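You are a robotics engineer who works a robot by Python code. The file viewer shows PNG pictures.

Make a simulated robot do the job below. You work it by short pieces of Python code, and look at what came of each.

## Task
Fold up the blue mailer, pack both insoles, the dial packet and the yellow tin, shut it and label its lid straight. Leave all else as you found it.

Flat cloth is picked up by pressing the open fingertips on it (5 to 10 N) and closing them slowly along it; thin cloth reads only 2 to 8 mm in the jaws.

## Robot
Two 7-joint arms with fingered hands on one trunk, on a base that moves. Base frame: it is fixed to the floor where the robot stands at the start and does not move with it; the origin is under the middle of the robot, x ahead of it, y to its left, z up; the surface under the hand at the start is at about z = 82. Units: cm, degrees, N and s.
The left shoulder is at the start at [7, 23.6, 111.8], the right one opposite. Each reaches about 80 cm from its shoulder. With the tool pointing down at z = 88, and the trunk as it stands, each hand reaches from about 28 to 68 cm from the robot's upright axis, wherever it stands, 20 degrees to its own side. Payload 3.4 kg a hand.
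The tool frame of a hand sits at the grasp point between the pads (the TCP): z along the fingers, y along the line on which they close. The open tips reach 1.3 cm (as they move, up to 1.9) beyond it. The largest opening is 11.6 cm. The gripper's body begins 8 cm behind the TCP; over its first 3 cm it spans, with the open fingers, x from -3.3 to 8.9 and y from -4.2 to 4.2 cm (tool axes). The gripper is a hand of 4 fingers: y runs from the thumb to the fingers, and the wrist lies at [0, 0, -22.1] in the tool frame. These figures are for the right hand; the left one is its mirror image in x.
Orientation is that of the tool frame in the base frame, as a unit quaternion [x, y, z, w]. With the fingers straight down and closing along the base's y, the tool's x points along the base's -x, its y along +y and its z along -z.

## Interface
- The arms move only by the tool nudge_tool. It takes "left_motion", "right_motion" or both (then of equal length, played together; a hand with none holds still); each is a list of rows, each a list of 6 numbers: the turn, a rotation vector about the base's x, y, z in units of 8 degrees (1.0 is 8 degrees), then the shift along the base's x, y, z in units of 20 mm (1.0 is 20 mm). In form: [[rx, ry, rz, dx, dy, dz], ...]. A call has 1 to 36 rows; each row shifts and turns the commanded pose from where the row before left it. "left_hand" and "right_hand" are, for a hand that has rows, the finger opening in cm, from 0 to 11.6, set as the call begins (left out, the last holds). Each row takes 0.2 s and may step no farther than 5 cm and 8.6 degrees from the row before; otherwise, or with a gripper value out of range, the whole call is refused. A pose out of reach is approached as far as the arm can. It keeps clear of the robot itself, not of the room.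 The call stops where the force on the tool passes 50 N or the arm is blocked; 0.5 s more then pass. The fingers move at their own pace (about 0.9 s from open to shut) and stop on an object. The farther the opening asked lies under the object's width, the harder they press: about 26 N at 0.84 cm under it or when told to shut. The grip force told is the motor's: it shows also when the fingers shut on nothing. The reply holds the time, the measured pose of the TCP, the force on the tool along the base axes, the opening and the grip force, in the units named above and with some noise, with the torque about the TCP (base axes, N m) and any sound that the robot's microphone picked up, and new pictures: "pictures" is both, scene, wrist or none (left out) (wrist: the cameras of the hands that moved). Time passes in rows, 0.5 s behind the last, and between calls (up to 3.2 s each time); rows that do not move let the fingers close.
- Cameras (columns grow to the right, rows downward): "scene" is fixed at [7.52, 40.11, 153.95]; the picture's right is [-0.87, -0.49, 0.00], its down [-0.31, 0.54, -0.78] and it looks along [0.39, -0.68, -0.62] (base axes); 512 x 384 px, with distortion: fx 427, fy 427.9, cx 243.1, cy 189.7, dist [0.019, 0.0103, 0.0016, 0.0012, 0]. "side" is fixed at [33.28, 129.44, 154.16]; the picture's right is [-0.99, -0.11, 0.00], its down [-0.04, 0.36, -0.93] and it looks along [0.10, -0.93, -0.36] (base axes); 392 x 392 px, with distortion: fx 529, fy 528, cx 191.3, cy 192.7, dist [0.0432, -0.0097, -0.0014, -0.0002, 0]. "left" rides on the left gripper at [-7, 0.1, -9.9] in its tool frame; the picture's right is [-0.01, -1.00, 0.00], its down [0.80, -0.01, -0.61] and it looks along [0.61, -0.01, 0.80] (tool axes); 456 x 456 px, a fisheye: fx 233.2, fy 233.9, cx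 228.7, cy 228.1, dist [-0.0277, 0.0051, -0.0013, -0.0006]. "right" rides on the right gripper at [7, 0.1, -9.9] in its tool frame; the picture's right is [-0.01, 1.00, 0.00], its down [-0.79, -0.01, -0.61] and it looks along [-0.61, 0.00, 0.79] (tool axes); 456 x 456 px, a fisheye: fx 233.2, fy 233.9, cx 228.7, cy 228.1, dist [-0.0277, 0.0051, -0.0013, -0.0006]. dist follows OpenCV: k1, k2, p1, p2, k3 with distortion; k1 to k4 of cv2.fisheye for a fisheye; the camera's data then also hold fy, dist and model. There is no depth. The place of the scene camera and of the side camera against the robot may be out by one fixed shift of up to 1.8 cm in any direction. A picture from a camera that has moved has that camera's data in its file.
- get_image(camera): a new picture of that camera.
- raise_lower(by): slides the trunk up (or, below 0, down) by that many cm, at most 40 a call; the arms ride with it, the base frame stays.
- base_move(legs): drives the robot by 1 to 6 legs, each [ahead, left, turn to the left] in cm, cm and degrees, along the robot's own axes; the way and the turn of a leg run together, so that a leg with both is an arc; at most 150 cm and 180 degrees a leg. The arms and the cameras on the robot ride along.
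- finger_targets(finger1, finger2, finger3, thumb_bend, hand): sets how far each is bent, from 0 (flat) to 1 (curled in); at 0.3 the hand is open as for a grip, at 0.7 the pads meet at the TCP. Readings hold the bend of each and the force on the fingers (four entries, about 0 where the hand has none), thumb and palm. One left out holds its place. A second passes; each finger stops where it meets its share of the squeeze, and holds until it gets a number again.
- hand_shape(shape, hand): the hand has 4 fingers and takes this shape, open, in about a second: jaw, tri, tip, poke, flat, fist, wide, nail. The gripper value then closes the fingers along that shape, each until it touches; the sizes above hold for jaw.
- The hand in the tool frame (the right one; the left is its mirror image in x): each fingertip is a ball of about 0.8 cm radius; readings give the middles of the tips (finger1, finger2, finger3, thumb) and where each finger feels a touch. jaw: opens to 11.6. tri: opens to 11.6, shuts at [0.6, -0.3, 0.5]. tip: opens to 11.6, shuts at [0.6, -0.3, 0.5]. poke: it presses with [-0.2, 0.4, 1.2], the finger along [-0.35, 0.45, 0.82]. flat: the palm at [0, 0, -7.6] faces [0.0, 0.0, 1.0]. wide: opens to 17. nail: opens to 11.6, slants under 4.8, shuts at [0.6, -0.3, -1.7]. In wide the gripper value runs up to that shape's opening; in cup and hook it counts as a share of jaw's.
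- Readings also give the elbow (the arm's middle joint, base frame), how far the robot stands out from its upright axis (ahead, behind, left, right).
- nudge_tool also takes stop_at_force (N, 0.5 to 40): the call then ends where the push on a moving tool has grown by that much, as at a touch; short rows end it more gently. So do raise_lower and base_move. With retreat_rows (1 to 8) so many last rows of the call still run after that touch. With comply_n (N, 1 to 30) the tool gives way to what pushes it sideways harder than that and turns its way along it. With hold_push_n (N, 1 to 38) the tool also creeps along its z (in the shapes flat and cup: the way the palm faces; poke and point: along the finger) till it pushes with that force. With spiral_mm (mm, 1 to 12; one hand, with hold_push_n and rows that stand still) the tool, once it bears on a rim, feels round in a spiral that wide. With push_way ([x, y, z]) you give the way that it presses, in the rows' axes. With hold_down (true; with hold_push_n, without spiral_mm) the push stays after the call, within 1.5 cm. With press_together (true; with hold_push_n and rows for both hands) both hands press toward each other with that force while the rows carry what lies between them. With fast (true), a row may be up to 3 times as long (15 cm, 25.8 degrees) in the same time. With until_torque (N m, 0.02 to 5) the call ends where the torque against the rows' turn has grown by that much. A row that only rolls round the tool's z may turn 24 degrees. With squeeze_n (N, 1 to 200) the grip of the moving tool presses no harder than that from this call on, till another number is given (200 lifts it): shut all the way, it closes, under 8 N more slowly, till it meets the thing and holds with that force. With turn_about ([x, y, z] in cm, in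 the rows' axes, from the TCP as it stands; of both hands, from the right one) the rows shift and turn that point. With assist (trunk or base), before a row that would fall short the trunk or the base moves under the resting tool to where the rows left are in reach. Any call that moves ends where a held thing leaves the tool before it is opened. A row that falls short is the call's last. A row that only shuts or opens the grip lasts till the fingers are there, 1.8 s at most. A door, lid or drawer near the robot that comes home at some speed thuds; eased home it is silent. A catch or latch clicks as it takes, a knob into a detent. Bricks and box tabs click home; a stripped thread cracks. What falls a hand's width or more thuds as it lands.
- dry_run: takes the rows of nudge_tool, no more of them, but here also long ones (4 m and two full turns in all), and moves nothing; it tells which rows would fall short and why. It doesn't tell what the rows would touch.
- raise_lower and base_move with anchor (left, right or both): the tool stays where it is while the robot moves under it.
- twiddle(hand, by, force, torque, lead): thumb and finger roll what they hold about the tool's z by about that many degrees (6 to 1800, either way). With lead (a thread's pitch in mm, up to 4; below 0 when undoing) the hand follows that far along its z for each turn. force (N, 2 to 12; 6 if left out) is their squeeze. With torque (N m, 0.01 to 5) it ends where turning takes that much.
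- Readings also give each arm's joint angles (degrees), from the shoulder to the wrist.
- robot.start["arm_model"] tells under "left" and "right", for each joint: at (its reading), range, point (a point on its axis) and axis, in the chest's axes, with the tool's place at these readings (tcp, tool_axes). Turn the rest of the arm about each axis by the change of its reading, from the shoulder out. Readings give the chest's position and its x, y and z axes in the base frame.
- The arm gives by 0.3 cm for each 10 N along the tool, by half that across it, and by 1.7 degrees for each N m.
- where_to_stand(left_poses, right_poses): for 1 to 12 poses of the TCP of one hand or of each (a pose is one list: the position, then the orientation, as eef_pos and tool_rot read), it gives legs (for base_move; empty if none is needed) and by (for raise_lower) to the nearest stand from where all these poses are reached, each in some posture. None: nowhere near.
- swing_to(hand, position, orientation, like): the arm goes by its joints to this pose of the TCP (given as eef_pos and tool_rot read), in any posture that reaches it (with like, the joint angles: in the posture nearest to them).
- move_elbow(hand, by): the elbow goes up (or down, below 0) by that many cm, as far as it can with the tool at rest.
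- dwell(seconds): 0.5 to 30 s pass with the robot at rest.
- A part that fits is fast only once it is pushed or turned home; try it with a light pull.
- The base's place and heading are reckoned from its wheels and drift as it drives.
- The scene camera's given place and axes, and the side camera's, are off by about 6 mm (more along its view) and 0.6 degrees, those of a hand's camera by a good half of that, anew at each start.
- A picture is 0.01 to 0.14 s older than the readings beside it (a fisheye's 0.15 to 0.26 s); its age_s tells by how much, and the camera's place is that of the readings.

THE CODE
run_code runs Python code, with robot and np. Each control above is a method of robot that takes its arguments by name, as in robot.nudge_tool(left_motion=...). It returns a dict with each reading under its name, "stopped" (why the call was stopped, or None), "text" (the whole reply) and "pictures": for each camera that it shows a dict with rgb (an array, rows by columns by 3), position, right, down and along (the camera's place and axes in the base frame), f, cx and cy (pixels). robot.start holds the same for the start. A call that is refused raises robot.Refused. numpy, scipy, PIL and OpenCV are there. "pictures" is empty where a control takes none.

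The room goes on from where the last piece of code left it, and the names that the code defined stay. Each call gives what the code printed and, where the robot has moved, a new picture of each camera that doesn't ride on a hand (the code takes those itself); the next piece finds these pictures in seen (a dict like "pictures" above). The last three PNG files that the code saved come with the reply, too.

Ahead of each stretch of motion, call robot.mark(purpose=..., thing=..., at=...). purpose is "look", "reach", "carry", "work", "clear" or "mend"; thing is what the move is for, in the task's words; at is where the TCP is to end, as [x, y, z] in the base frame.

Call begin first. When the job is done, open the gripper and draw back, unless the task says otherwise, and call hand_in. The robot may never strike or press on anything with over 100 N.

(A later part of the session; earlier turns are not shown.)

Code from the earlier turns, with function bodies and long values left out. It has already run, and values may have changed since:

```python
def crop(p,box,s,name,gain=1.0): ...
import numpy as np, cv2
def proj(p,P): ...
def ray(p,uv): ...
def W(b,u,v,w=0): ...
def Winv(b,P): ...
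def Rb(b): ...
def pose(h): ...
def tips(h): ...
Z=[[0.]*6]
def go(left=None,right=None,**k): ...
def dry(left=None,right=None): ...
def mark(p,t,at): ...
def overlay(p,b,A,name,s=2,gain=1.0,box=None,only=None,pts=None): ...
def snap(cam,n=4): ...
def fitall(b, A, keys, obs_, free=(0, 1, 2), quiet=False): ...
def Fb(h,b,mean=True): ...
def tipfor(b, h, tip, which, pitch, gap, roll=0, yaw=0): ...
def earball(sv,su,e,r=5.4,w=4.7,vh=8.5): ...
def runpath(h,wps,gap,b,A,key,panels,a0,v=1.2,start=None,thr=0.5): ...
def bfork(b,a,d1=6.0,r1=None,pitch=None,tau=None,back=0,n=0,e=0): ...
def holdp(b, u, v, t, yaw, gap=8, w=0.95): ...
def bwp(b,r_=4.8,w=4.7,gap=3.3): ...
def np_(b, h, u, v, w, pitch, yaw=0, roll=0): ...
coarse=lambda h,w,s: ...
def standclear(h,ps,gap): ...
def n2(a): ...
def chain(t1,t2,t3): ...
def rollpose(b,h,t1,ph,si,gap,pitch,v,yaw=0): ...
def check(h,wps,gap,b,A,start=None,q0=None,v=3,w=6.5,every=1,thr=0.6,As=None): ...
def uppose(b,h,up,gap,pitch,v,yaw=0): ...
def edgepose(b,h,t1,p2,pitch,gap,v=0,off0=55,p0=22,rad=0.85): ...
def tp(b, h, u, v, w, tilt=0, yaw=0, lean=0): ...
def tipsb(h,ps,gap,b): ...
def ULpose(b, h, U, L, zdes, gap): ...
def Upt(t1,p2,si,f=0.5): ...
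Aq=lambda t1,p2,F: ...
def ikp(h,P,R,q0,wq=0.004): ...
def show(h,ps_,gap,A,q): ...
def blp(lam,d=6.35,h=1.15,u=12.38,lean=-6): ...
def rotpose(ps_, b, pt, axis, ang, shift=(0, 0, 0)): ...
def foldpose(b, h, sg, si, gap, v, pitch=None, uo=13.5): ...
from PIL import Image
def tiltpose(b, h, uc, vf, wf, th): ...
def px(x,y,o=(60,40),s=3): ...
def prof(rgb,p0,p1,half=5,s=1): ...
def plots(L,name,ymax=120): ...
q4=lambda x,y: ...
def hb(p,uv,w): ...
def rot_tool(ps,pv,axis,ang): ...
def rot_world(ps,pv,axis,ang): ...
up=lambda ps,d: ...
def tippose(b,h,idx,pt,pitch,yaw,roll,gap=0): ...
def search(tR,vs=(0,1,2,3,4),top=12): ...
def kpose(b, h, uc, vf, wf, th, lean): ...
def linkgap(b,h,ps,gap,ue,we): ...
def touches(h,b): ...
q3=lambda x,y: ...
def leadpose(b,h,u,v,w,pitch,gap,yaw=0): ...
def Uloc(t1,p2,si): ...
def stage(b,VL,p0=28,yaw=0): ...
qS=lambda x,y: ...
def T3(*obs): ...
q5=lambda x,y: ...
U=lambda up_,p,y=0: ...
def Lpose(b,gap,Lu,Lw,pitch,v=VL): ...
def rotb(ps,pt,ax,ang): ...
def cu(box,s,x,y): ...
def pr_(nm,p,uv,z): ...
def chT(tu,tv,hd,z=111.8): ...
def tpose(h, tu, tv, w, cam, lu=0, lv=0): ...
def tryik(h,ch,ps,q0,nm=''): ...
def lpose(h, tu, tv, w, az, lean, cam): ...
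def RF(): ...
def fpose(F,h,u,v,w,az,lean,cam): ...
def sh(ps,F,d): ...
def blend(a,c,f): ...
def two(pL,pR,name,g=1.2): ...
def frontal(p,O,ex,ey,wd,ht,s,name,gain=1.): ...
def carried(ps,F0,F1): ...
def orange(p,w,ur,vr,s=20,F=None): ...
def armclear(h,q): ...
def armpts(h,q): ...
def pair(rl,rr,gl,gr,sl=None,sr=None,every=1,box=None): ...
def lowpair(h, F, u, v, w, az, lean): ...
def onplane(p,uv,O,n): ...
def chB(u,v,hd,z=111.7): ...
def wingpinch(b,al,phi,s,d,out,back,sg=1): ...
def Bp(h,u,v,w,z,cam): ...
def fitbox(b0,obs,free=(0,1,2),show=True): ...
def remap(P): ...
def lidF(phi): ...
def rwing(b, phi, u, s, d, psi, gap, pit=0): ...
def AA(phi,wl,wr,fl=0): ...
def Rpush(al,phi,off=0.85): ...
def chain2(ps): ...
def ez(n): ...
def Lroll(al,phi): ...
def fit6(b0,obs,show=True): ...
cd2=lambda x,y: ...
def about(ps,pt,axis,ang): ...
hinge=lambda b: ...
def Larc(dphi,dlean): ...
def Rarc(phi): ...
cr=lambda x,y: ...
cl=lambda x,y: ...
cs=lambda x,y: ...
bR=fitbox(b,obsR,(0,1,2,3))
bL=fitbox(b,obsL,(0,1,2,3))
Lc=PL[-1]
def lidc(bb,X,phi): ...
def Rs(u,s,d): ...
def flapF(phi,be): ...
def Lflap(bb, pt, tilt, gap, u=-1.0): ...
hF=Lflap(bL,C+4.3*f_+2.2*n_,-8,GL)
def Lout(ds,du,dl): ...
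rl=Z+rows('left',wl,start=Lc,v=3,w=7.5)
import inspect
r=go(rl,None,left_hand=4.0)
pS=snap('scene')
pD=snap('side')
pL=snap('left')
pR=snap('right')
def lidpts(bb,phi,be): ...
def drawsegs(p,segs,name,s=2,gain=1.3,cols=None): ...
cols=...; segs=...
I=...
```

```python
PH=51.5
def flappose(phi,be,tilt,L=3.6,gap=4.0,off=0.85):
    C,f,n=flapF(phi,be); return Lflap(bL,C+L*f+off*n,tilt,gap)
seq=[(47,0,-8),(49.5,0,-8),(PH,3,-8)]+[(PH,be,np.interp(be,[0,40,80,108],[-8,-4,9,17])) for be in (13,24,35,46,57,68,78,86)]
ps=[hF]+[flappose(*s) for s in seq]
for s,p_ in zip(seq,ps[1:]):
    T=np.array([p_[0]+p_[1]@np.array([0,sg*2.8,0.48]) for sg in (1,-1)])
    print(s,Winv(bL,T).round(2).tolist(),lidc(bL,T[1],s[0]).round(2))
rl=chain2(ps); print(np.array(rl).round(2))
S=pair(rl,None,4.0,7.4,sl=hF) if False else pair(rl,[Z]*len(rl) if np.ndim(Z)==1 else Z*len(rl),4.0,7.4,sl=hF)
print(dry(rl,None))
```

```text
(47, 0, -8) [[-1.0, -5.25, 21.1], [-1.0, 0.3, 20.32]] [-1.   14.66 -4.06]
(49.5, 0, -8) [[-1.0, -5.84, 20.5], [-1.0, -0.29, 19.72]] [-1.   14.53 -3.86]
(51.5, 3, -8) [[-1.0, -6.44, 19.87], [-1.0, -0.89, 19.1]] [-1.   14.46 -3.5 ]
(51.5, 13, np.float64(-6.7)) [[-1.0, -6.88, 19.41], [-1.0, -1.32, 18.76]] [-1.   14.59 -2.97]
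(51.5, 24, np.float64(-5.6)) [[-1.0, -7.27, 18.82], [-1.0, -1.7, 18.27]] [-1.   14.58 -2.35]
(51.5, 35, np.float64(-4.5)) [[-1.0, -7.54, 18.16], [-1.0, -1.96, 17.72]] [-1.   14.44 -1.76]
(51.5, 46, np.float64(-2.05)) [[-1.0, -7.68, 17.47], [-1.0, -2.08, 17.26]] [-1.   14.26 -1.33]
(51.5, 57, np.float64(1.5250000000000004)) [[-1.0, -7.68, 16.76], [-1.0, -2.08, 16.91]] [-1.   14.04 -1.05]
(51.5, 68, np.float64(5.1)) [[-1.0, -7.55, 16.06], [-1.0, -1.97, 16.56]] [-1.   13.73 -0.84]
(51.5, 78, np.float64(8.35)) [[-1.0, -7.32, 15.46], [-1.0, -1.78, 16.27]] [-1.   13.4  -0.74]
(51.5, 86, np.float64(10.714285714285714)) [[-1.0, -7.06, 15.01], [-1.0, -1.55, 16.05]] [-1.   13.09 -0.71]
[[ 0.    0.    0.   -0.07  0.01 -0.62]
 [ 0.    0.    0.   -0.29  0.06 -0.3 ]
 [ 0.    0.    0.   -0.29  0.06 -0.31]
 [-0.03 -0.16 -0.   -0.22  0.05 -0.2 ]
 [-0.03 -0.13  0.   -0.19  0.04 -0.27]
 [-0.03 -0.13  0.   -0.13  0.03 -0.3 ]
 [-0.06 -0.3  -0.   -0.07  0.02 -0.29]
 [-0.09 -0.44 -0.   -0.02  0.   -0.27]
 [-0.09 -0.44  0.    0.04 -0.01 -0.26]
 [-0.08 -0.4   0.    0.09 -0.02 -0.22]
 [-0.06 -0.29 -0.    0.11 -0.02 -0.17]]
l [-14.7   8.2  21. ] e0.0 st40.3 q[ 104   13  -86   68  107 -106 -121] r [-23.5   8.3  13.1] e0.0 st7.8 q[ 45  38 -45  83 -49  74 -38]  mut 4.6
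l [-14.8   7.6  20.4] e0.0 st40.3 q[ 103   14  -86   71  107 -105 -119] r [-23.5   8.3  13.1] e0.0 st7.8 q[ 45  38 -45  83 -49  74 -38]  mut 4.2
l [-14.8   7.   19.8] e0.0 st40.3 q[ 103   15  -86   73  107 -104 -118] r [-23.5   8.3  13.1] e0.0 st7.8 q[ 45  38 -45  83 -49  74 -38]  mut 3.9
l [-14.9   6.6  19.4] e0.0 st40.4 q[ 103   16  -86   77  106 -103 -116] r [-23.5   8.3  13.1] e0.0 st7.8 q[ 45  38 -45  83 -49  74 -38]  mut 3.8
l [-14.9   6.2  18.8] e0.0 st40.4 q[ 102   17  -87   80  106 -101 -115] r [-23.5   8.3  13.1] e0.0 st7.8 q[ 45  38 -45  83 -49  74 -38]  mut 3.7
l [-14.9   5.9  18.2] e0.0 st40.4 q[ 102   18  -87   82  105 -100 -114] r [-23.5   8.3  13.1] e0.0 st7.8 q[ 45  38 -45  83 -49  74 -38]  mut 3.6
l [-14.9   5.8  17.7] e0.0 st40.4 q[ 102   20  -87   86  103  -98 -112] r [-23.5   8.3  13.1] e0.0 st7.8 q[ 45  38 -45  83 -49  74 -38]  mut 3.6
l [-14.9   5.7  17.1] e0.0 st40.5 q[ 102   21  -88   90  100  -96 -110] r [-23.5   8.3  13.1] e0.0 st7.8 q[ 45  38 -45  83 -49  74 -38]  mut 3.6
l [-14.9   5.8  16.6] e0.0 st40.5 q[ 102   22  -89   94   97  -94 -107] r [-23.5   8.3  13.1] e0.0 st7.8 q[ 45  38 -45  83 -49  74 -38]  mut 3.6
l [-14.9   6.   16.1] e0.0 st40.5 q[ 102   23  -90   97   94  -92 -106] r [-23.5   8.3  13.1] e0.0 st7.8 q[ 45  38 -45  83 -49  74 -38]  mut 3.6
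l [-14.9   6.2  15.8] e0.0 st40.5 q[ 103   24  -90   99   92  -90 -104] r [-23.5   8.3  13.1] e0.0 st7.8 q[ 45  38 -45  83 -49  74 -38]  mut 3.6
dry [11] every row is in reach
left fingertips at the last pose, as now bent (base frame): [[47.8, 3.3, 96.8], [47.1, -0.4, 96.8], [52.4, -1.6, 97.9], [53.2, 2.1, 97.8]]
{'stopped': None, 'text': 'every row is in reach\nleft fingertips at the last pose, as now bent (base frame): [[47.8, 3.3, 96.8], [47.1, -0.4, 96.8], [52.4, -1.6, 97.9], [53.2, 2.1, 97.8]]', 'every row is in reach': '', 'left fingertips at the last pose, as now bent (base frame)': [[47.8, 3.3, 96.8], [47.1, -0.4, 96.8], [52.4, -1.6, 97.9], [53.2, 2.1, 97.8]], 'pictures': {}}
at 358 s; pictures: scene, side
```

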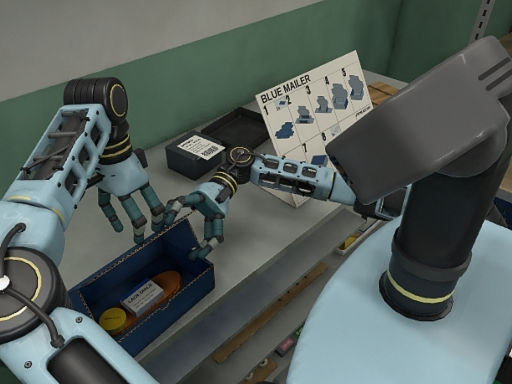

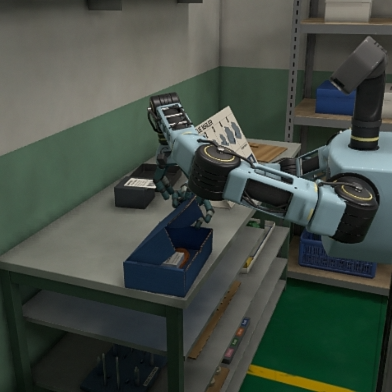

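```python
def tiltfor(phi,be,dr=-1.25,L=3.6,gap=4.0,off=0.85,lo=-8):
    from scipy.optimize import brentq
    def g(t):
        p_=flappose(phi,be,t,L,gap,off); T=np.array([p_[0]+p_[1]@np.array([0,sg*(gap/2+0.8),0.48]) for sg in (1,-1)])
        k=np.argmax(Winv(bL,T)[:,1]); return lidc(bL,T[k],phi)[2]-dr
    return lo if g(lo)<0 else brentq(g,lo,70)
for be in (24,35,46,57,68,78,86,95,102,108): print(be,round(tiltfor(PH,be),1))
seq=[(47,0,-8),(49.5,0,-8),(PH,3,-7.5),(PH,13,-6.5),(PH,24,-5),(PH,35,-3),(PH,46,0),(PH,57,4.5),(PH,66,9)]
ps=[hF]+[flappose(*s) for s in seq]
rl=chain2(ps)
mark('work','lid flap of the blue mailer',ps[-1][0])
r=go(rl,None)
Lc=ps[-1]
pS=snap('scene'); pD=snap('side'); pL=snap('left'); pR=snap('right')
two(pL,pR,'hands.png',1.4)
I=Image.new('RGB',(1900,950))
I.paste(Image.fromarray(np.clip(pD['rgb'].astype(float)*1.6,0,255).astype(np.uint8)).crop((100,170,240,310)).resize((950,950),Image.LANCZOS),(0,0))
I.paste(Image.fromarray(np.clip(pS['rgb'].astype(float)*1.6,0,255).astype(np.uint8)).crop((50,170,250,370)).resize((950,950),Image.LANCZOS),(950,0)); I.save('c.png')
print(Winv(bR,tips('right')).round(2))
print(Winv(bL,tips('left')).round(2))
```

```text
24 -8
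35 -8
46 -3.0
57 4.3
68 11.2
78 16.6
86 20.1
95 22.8
102 23.6
108 23.3
t 359.9 stopped: None
  | left joints allow a turn about the tool's z of: [60.0, -280.0]
  | stops so far: 1
  left P [49.26, 0.91, 99.02] F [-1.1, 0.6, 5.0] T [0.08, 0.2, 0.0] gap 4.16 grip 0.0 ff [3.7, 1.9, 0.0, 0.0, 0.1, 0.0] q [103.7, 23.8, -89.0, 98.4, 94.9, -92.5, -104.4]
    left_touch [[-1.69, 3.11, 1.27], [2.08, 3.11, 1.17], None, None]
  right P [49.46, -8.03, 95.09] F [-1.6, 2.2, 5.7] T [-0.03, 0.13, -0.03] gap 7.47 grip 0.0 ff [14.6, 0.1, 0.1, 0.0, 0.1, 0.1] q [45.3, 38.4, -44.8, 83.4, -49.2, 73.9, -37.4]
    right_touch [[2.14, 4.91, -0.6], None, None, None]
[[-11.05  -4.72   8.15]
 [-11.02  -7.5   10.77]
 [ -8.65  -1.77  17.5 ]
 [ -8.78   0.98  15.13]]
[[ 0.86 -7.97 16.25]
 [-2.95 -8.31 16.08]
 [-2.99 -2.39 17.28]
 [ 0.73 -2.37 17.18]]
at 360 s; pictures: scene, side, hands.png, c.png
```

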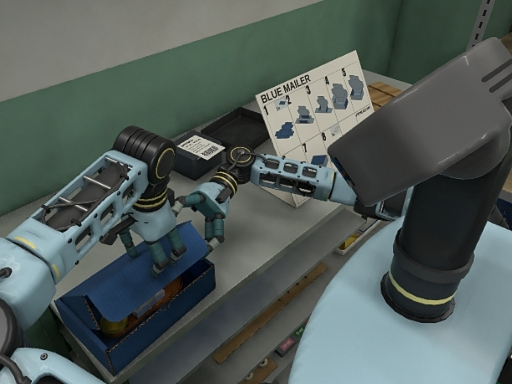

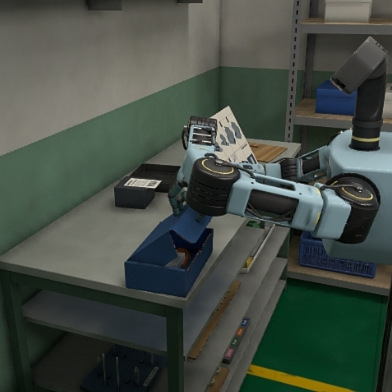

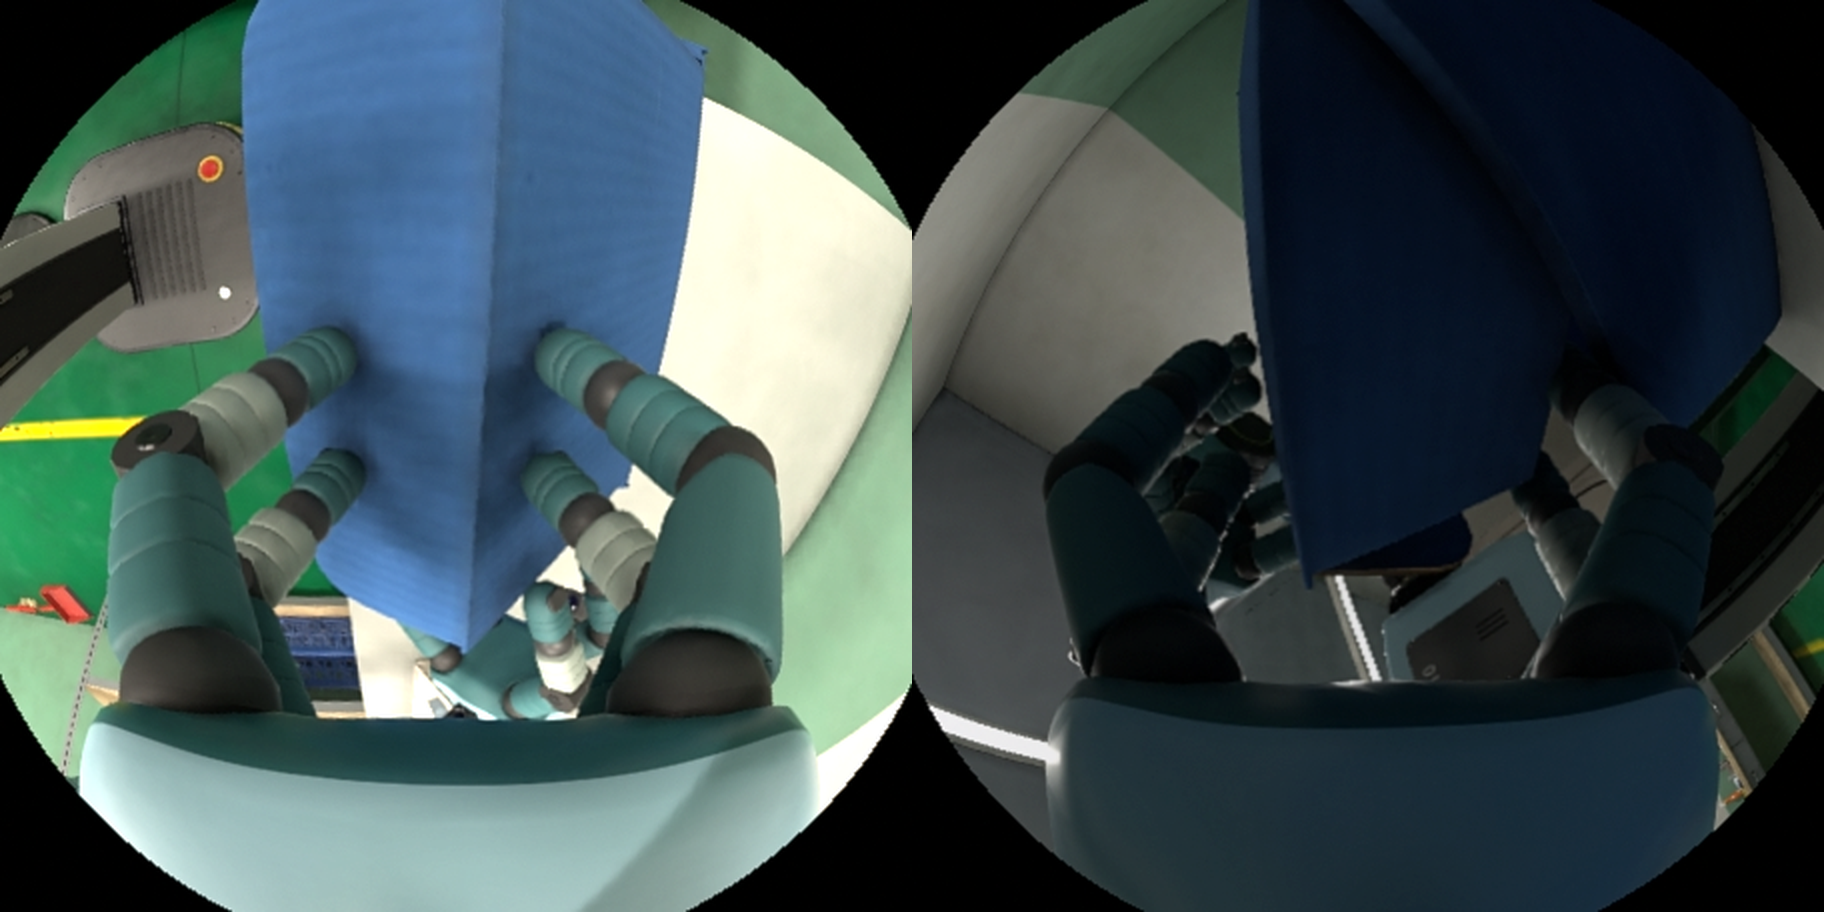

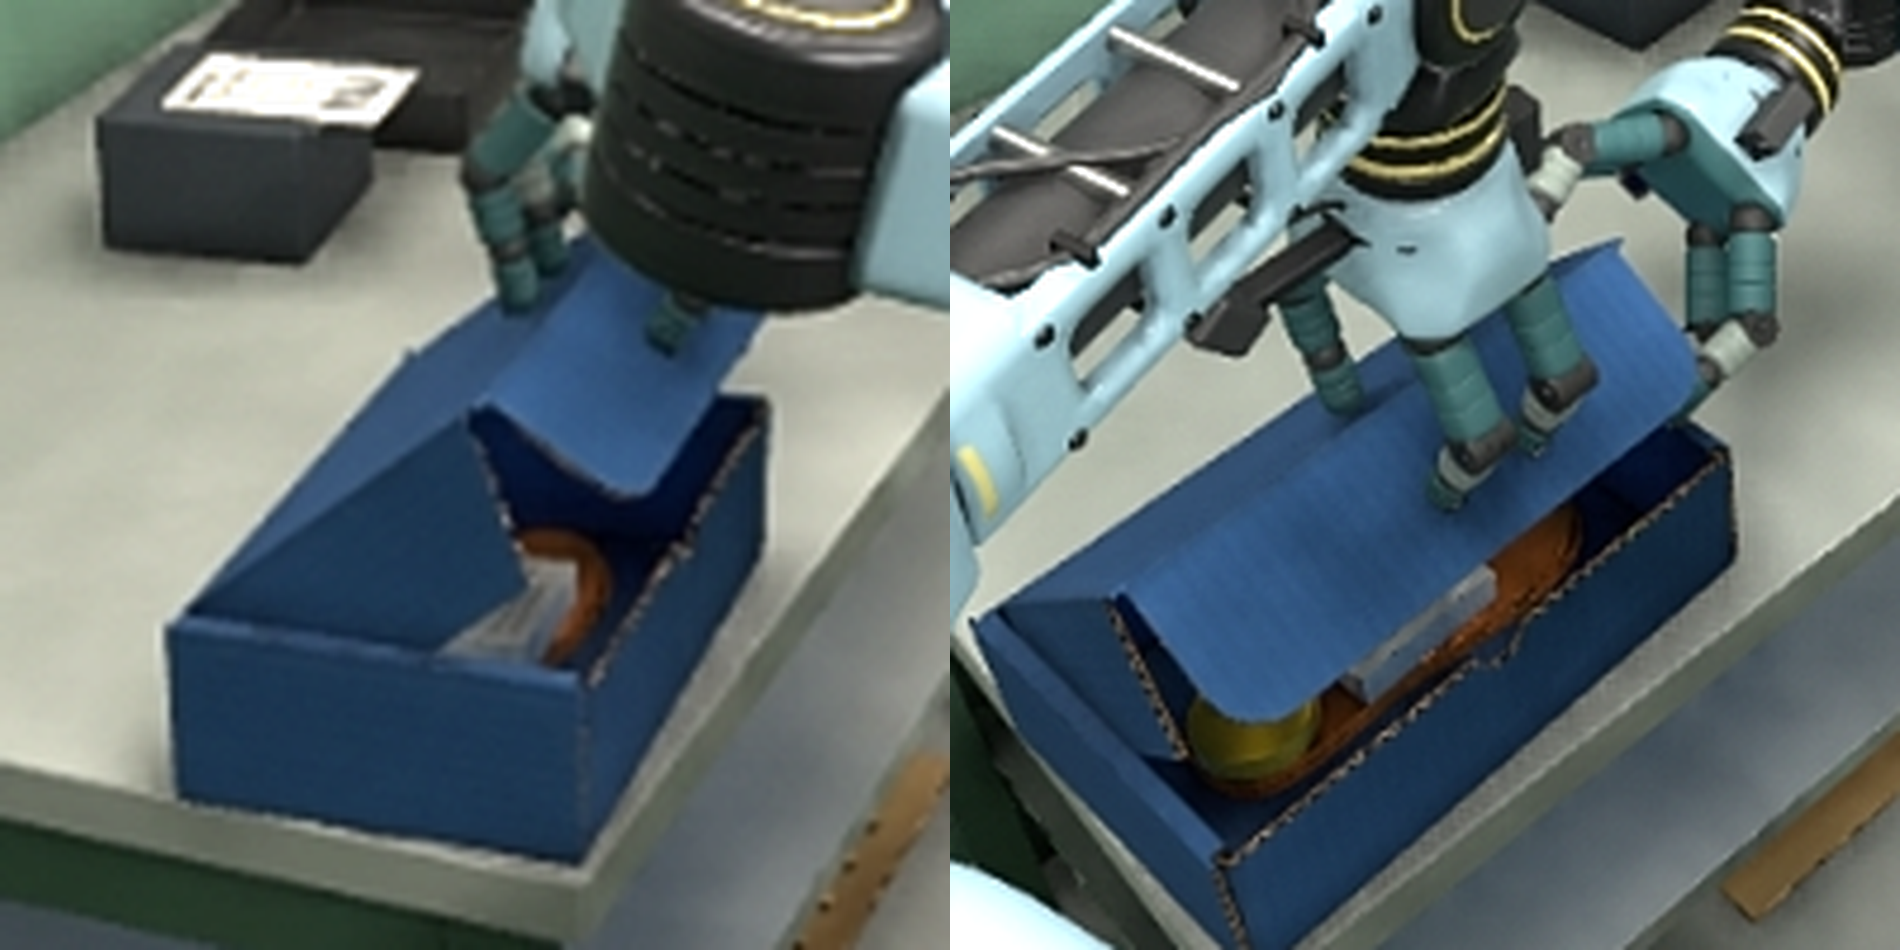

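```python
segs=[];cols=[]
for (phi,be),c in (((51.5,66),(255,0,0)),((54,58),(255,255,0)),((56.5,50),(0,255,0))):
    s_=lidpts(bL,phi,be); segs+=s_; cols+=[c]*3
drawsegs(pL,segs,'a.png',3,1.1,cols)
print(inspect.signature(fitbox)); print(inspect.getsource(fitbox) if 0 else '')
overlay(pS,bL,AA(54,90,90,58),'b.png',5,1.5,(50,190,250,384))
overlay(pD,bL,AA(54,90,90,58),'c.png',7,1.5,(100,170,240,310))
```

```text
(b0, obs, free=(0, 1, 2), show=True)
at 360 s; pictures: a.png, b.png, c.png
```

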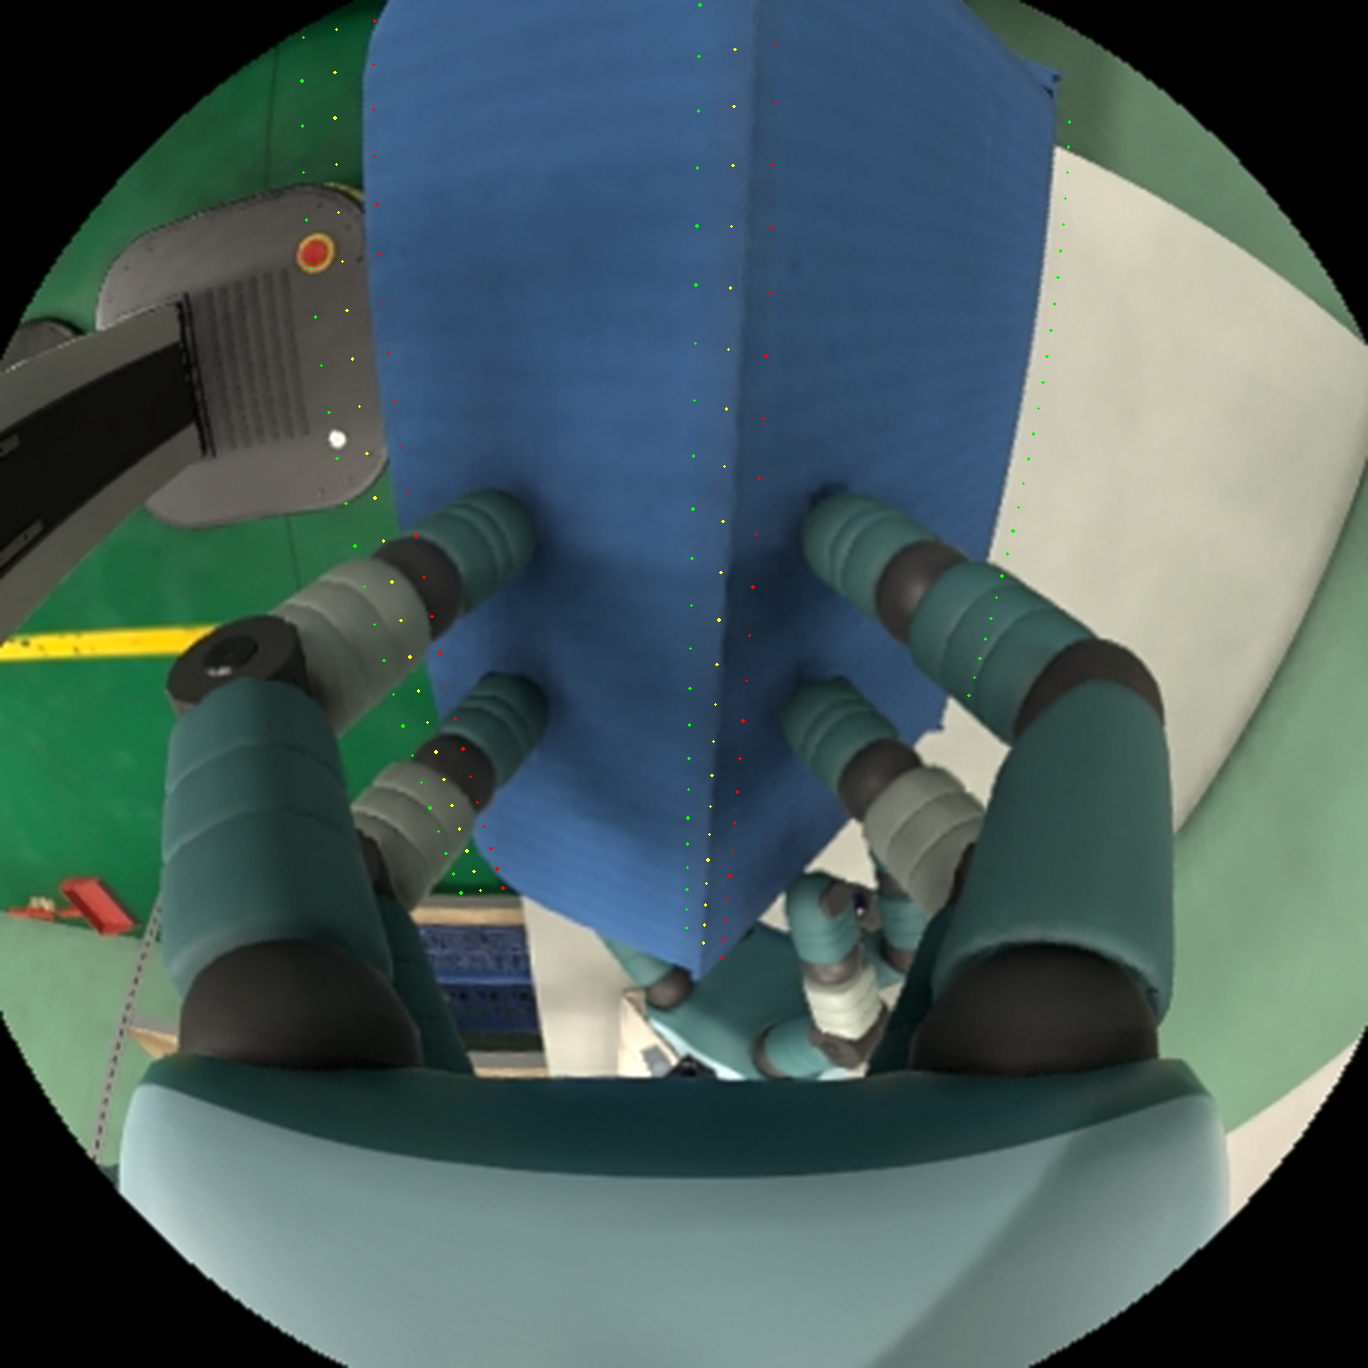

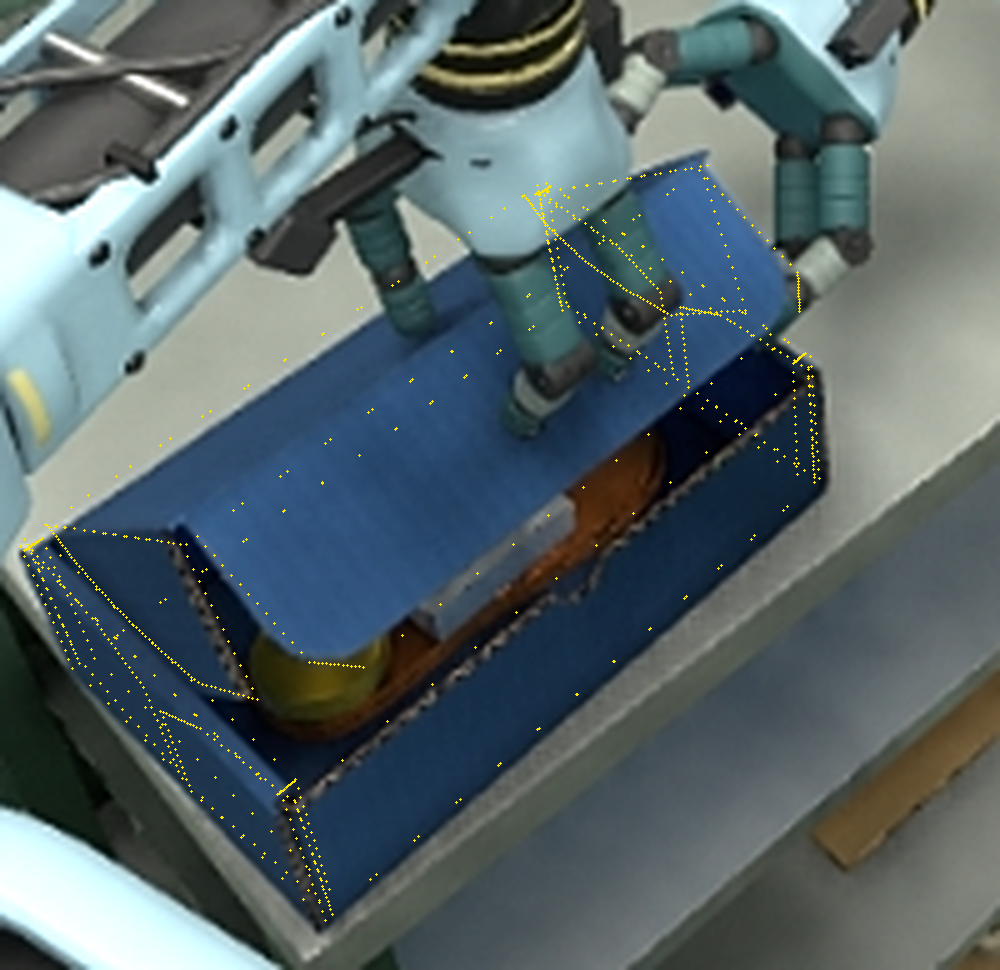

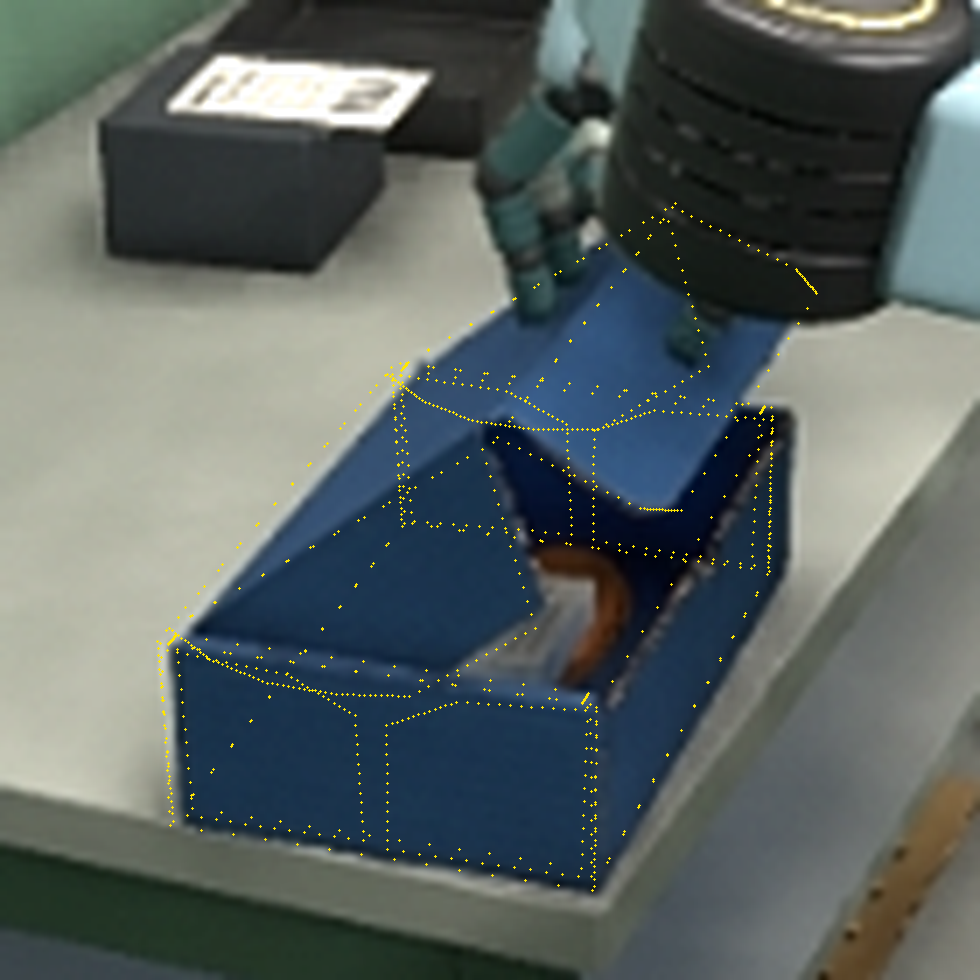

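```python
from scipy.optimize import least_squares
def raydir(p,uv):
    r_=ray(p,uv)
    if isinstance(r_,tuple): r_=r_[1]
    return np.array(r_).ravel()
def linedist(p,uv,a,c):
    o=np.array(p['position']); d=raydir(p,uv); n=np.cross(a-o,c-o); n/=np.linalg.norm(n); return np.degrees(np.arcsin(d@n/np.linalg.norm(d)))
def shiftb(bb,du=0,dv=0,dh=0,dw=0):
    X=W(bb,du,dv,0); return [X[0],X[1],bb[2]+dh,bb[3]+dw]
def fitlid(p,bb,obs,x0,s=3,prior=(0.15,1.0,3,10)):
    def res(x):
        b2=shiftb(bb,0,x[0],x[1]); H_,es,ed=lidF(x[2]); C,f,n=flapF(x[2],x[3])
        P={'H':H_-0.1*ed,'C':C+0.08*(n-ed)/np.linalg.norm(n-ed),'E':C+6.7*f+0.08*n}; out=[]
        for k,L in obs.items():
            a=W(b2,-11,P[k][1],P[k][2]); c=W(b2,11,P[k][1],P[k][2])
            out+=[linedist(p,(np.array(uv)+0.5)/s-0.5,a,c)/0.2 for uv in L]
        return np.r_[out,(x-x0)/np.array(prior)*0.3]
    o=least_squares(res,np.array(x0,float)); print(o.x.round(2),o.fun.round(1)); return o.x
x=fitlid(pL,bL,{'C':[(755,20),(737,450),(725,600),(705,900),(697,975)],'E':[(364,120),(367,300),(398,520),(440,700)],'H':[(1057,150),(1022,400),(990,555),(945,700)]},np.array([-0.3,0,52,64]))
```

```text
[-0.84 -0.97 49.69 72.44] [-0.   0.6 -0.5  0.2 -0.5  0.  -1.6 -0.1  2.1  1.  -0.3  0.3 -1.5 -1.1
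 -0.3 -0.2  0.3]
at 360 s; pictures: none, as the robot has not moved
```

```python
x=fitlid(pL,bL,{'C':[(755,20),(737,450),(725,600),(705,900),(697,975)],'E':[(364,120),(367,300),(398,520),(440,700)]},np.array([-0.25,0,52,64]),prior=(0.02,1,5,20))
bL=shiftb(bL,0,-0.25,x[1]*0.7); bR=shiftb(bR,0,-0.25,x[1]*0.7)
PH=x[2]
T=tips('left'); C,f,n=flapF(PH,x[3]); Y=Winv(bL,T)-C
print((Y@f).round(2),(Y@n).round(2),lidc(bL,T,PH).round(2))
Y=Winv(bR,tips('right')); print(Y.round(2), np.linalg.norm((Y-C)[:,1:],axis=1).round(2))
for be in (68,78,86,95,102,108): print(be,round(tiltfor(PH,be,dr=-1.1,off=0.6),1))
```

```text
[-0.25 -0.88 52.36 66.41] [ 0.3  0.6 -0.6 -0.  -0.8  0.2 -1.5 -0.2  1.9 -0.  -0.3  0.   0. ]
[ 3.46  3.8  -1.96 -1.9 ] [ 1.15  1.14 -0.65 -0.73] [[ 0.78 18.09  2.71]
 [-3.04 18.22  3.03]
 [-3.01 14.27 -1.53]
 [ 0.71 14.22 -1.45]]
[[-11.1   -4.35   8.15]
 [-11.1   -7.13  10.77]
 [ -8.67  -1.42  17.5 ]
 [ -8.76   1.32  15.13]] [8.76 6.82 2.78 5.75]
68 11.1
78 15.8
86 18.5
95 20.2
102 20.3
108 19.6
at 360 s; pictures: none, as the robot has not moved
```

```python
seq=[(PH,73,12.5,3.6,4.0,0.95),(PH,82,16,3.55,4.0,0.9),(PH,91,18.5,3.5,4.0,0.85),(PH,100,20,3.5,4.0,0.8),(PH,108,20.5,3.5,4.0,0.75)]
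ps=[Lc]+[flappose(*s) for s in seq]
rl=chain2(ps); print(np.array(rl).round(2))
mark('work','lid flap of the blue mailer',ps[-1][0])
r=go(rl,None,stop_at_force=7)
Lc=ps[-1]
def look(g=1.4):
    global pS,pD,pL,pR
    pS=snap('scene'); pD=snap('side'); pL=snap('left'); pR=snap('right')
    two(pL,pR,'hands.png',g)
    I=Image.new('RGB',(1900,950))
    I.paste(Image.fromarray(np.clip(pD['rgb'].astype(float)*1.6,0,255).astype(np.uint8)).crop((100,170,240,310)).resize((950,950),Image.LANCZOS),(0,0))
    I.paste(Image.fromarray(np.clip(pS['rgb'].astype(float)*1.6,0,255).astype(np.uint8)).crop((50,184,250,384)).resize((950,950),Image.LANCZOS),(950,0)); I.save('c.png')
    print(Winv(bR,tips('right')).round(2))
    print(Winv(bL,tips('left')).round(2))
look()
```

```text
[[-0.09 -0.43 -0.08 -0.17  0.06 -0.21]
 [-0.09 -0.43  0.    0.12 -0.03 -0.19]
 [-0.07 -0.31 -0.    0.17 -0.04 -0.18]
 [-0.04 -0.18 -0.    0.2  -0.04 -0.18]
 [-0.01 -0.06  0.    0.21 -0.05 -0.15]]
t 361.6 stopped: None
  | left joints allow a turn about the tool's z of: [70.0, -280.0]
  | stops so far: 1
  left P [50.3, 0.77, 97.52] F [-2.5, 0.5, 8.1] T [0.0, 0.04, -0.02] gap 3.9 grip 0.0 ff [1.8, 2.7, 1.9, 0.0, 1.7, 0.0] q [103.5, 26.4, -92.1, 107.9, 82.5, -86.9, -98.2]
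    left_touch [[-1.86, 2.42, 0.96], [1.88, 2.28, 0.9], [1.99, -2.23, 0.86], [-1.9, -2.19, 0.77]]
  right P [49.4, -7.93, 95.1] F [-1.3, 1.0, 6.1] T [-0.08, 0.16, -0.01] gap 7.42 grip 0.0 ff [16.6, 0.0, 0.0, 0.0, 0.0, 0.0] q [45.3, 38.4, -44.9, 83.2, -49.2, 73.9, -37.4]
    right_touch [[2.19, 4.94, -0.58], None, None, None]
[[-11.    -4.31   8.24]
 [-11.    -7.21  10.78]
 [ -8.58  -1.5   17.51]
 [ -8.69   1.25  15.14]]
[[ 0.92 -6.43 14.35]
 [-2.92 -6.32 14.29]
 [-2.87 -1.1  16.25]
 [ 0.87 -1.18 16.19]]
at 362 s; pictures: scene, side, hands.png, c.png
```

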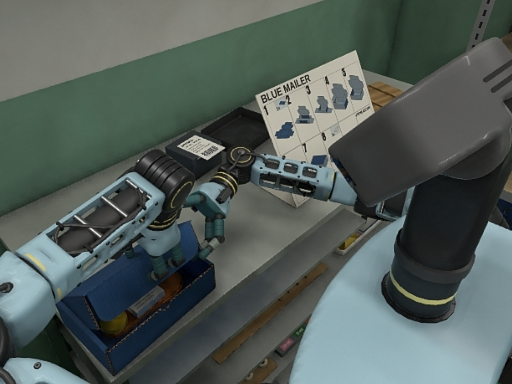

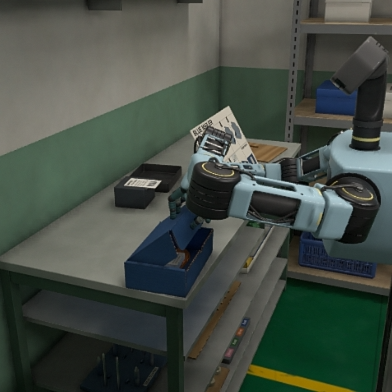

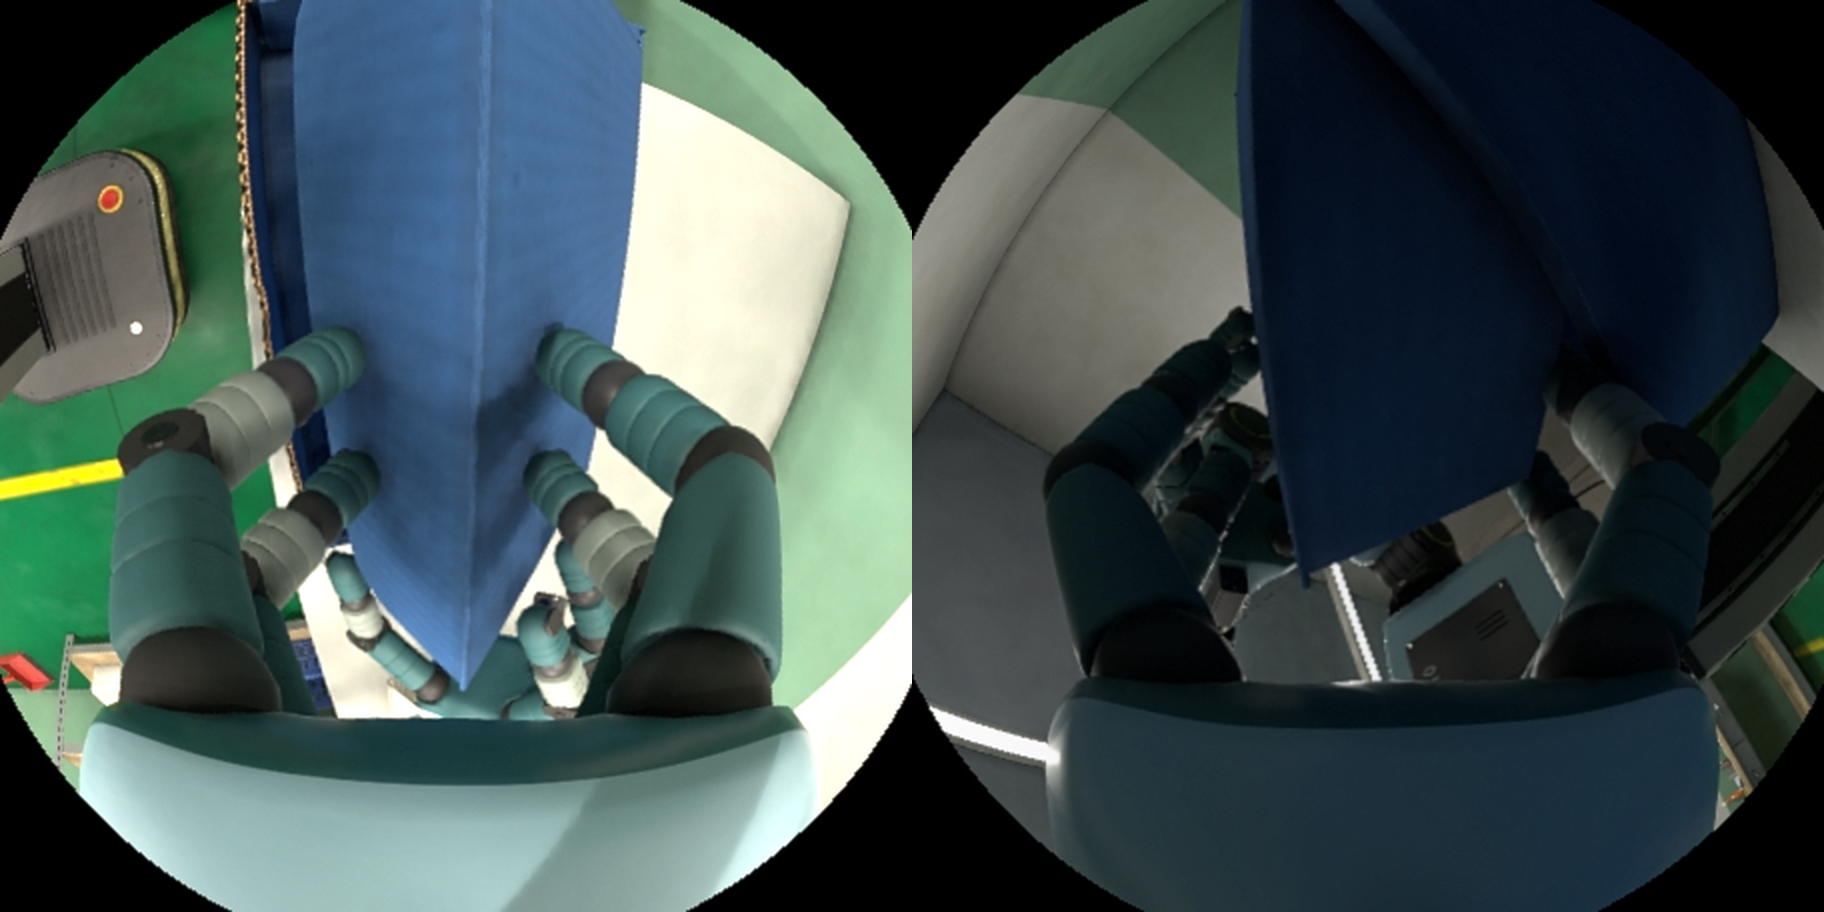

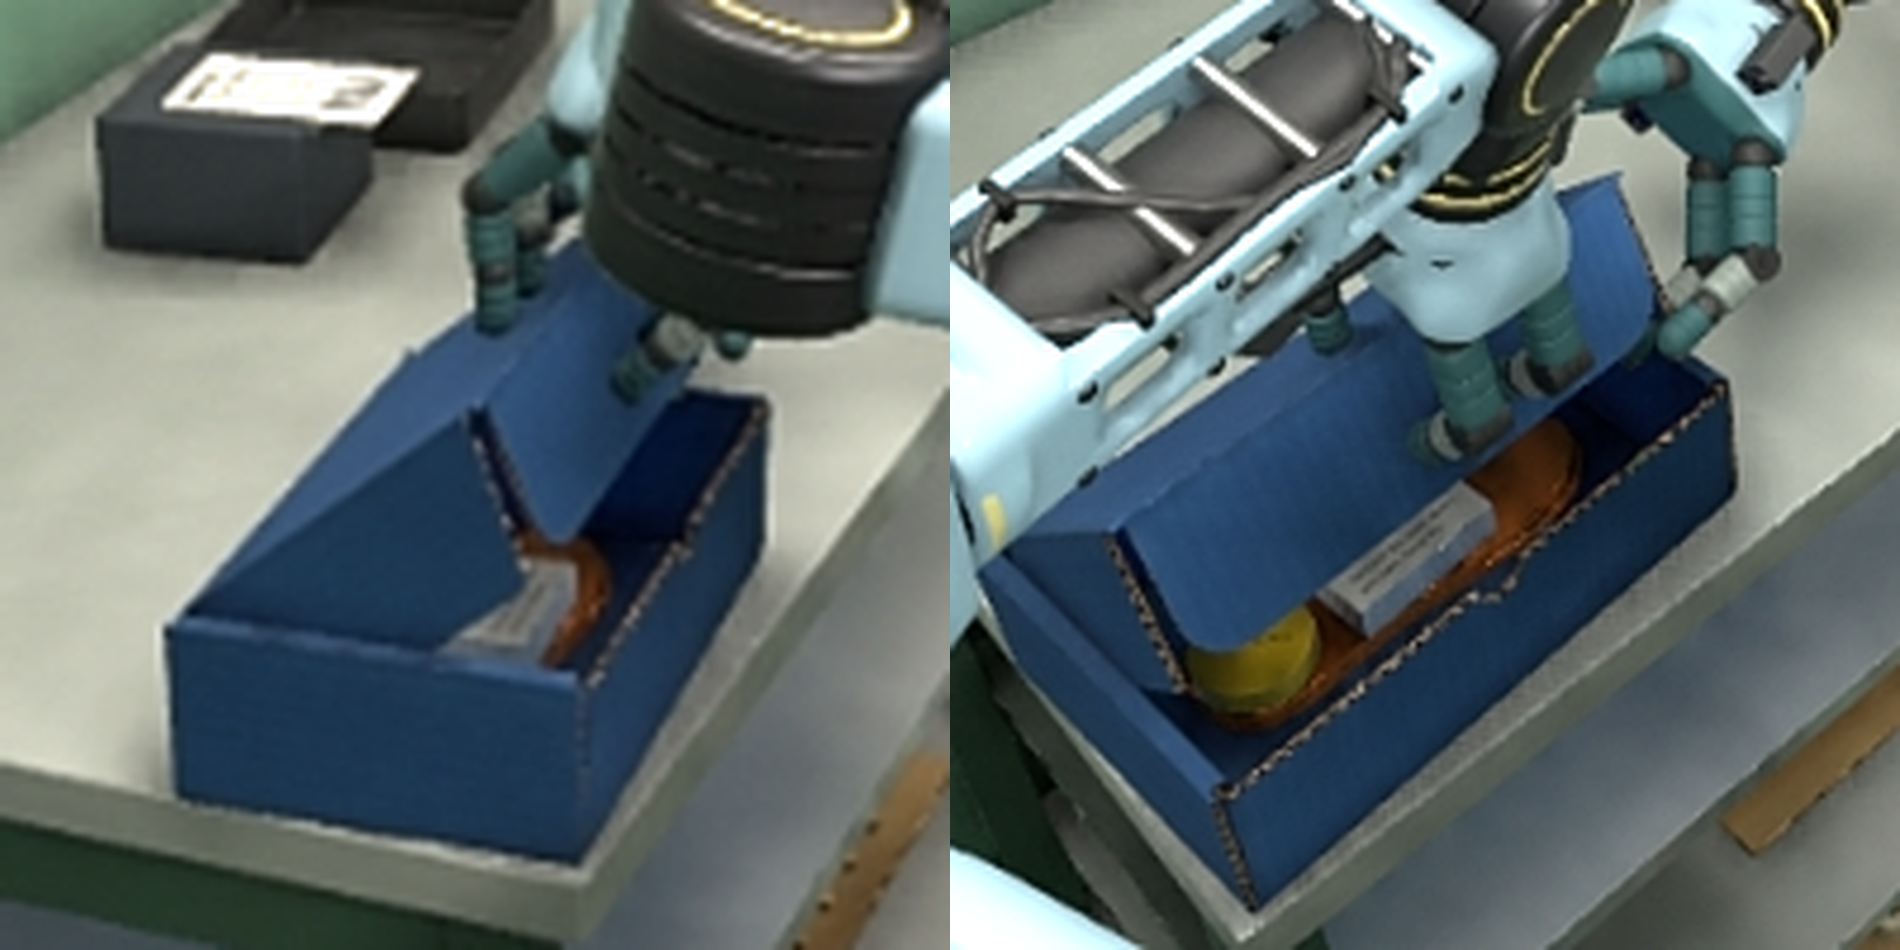

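```python
segs=[];cols=[]
for (phi,be),c in (((52.3,95),(255,0,0)),((52.3,105),(255,255,0))):
    s_=lidpts(bL,phi,be); segs+=s_; cols+=[c]*3
segs.append((W(bL,-12,-8.05,7.25),W(bL,12,-8.05,7.25))); cols.append((0,255,0))
drawsegs(pL,segs,'a.png',3,1.1,cols)
```

```text
at 362 s; pictures: a.png
```

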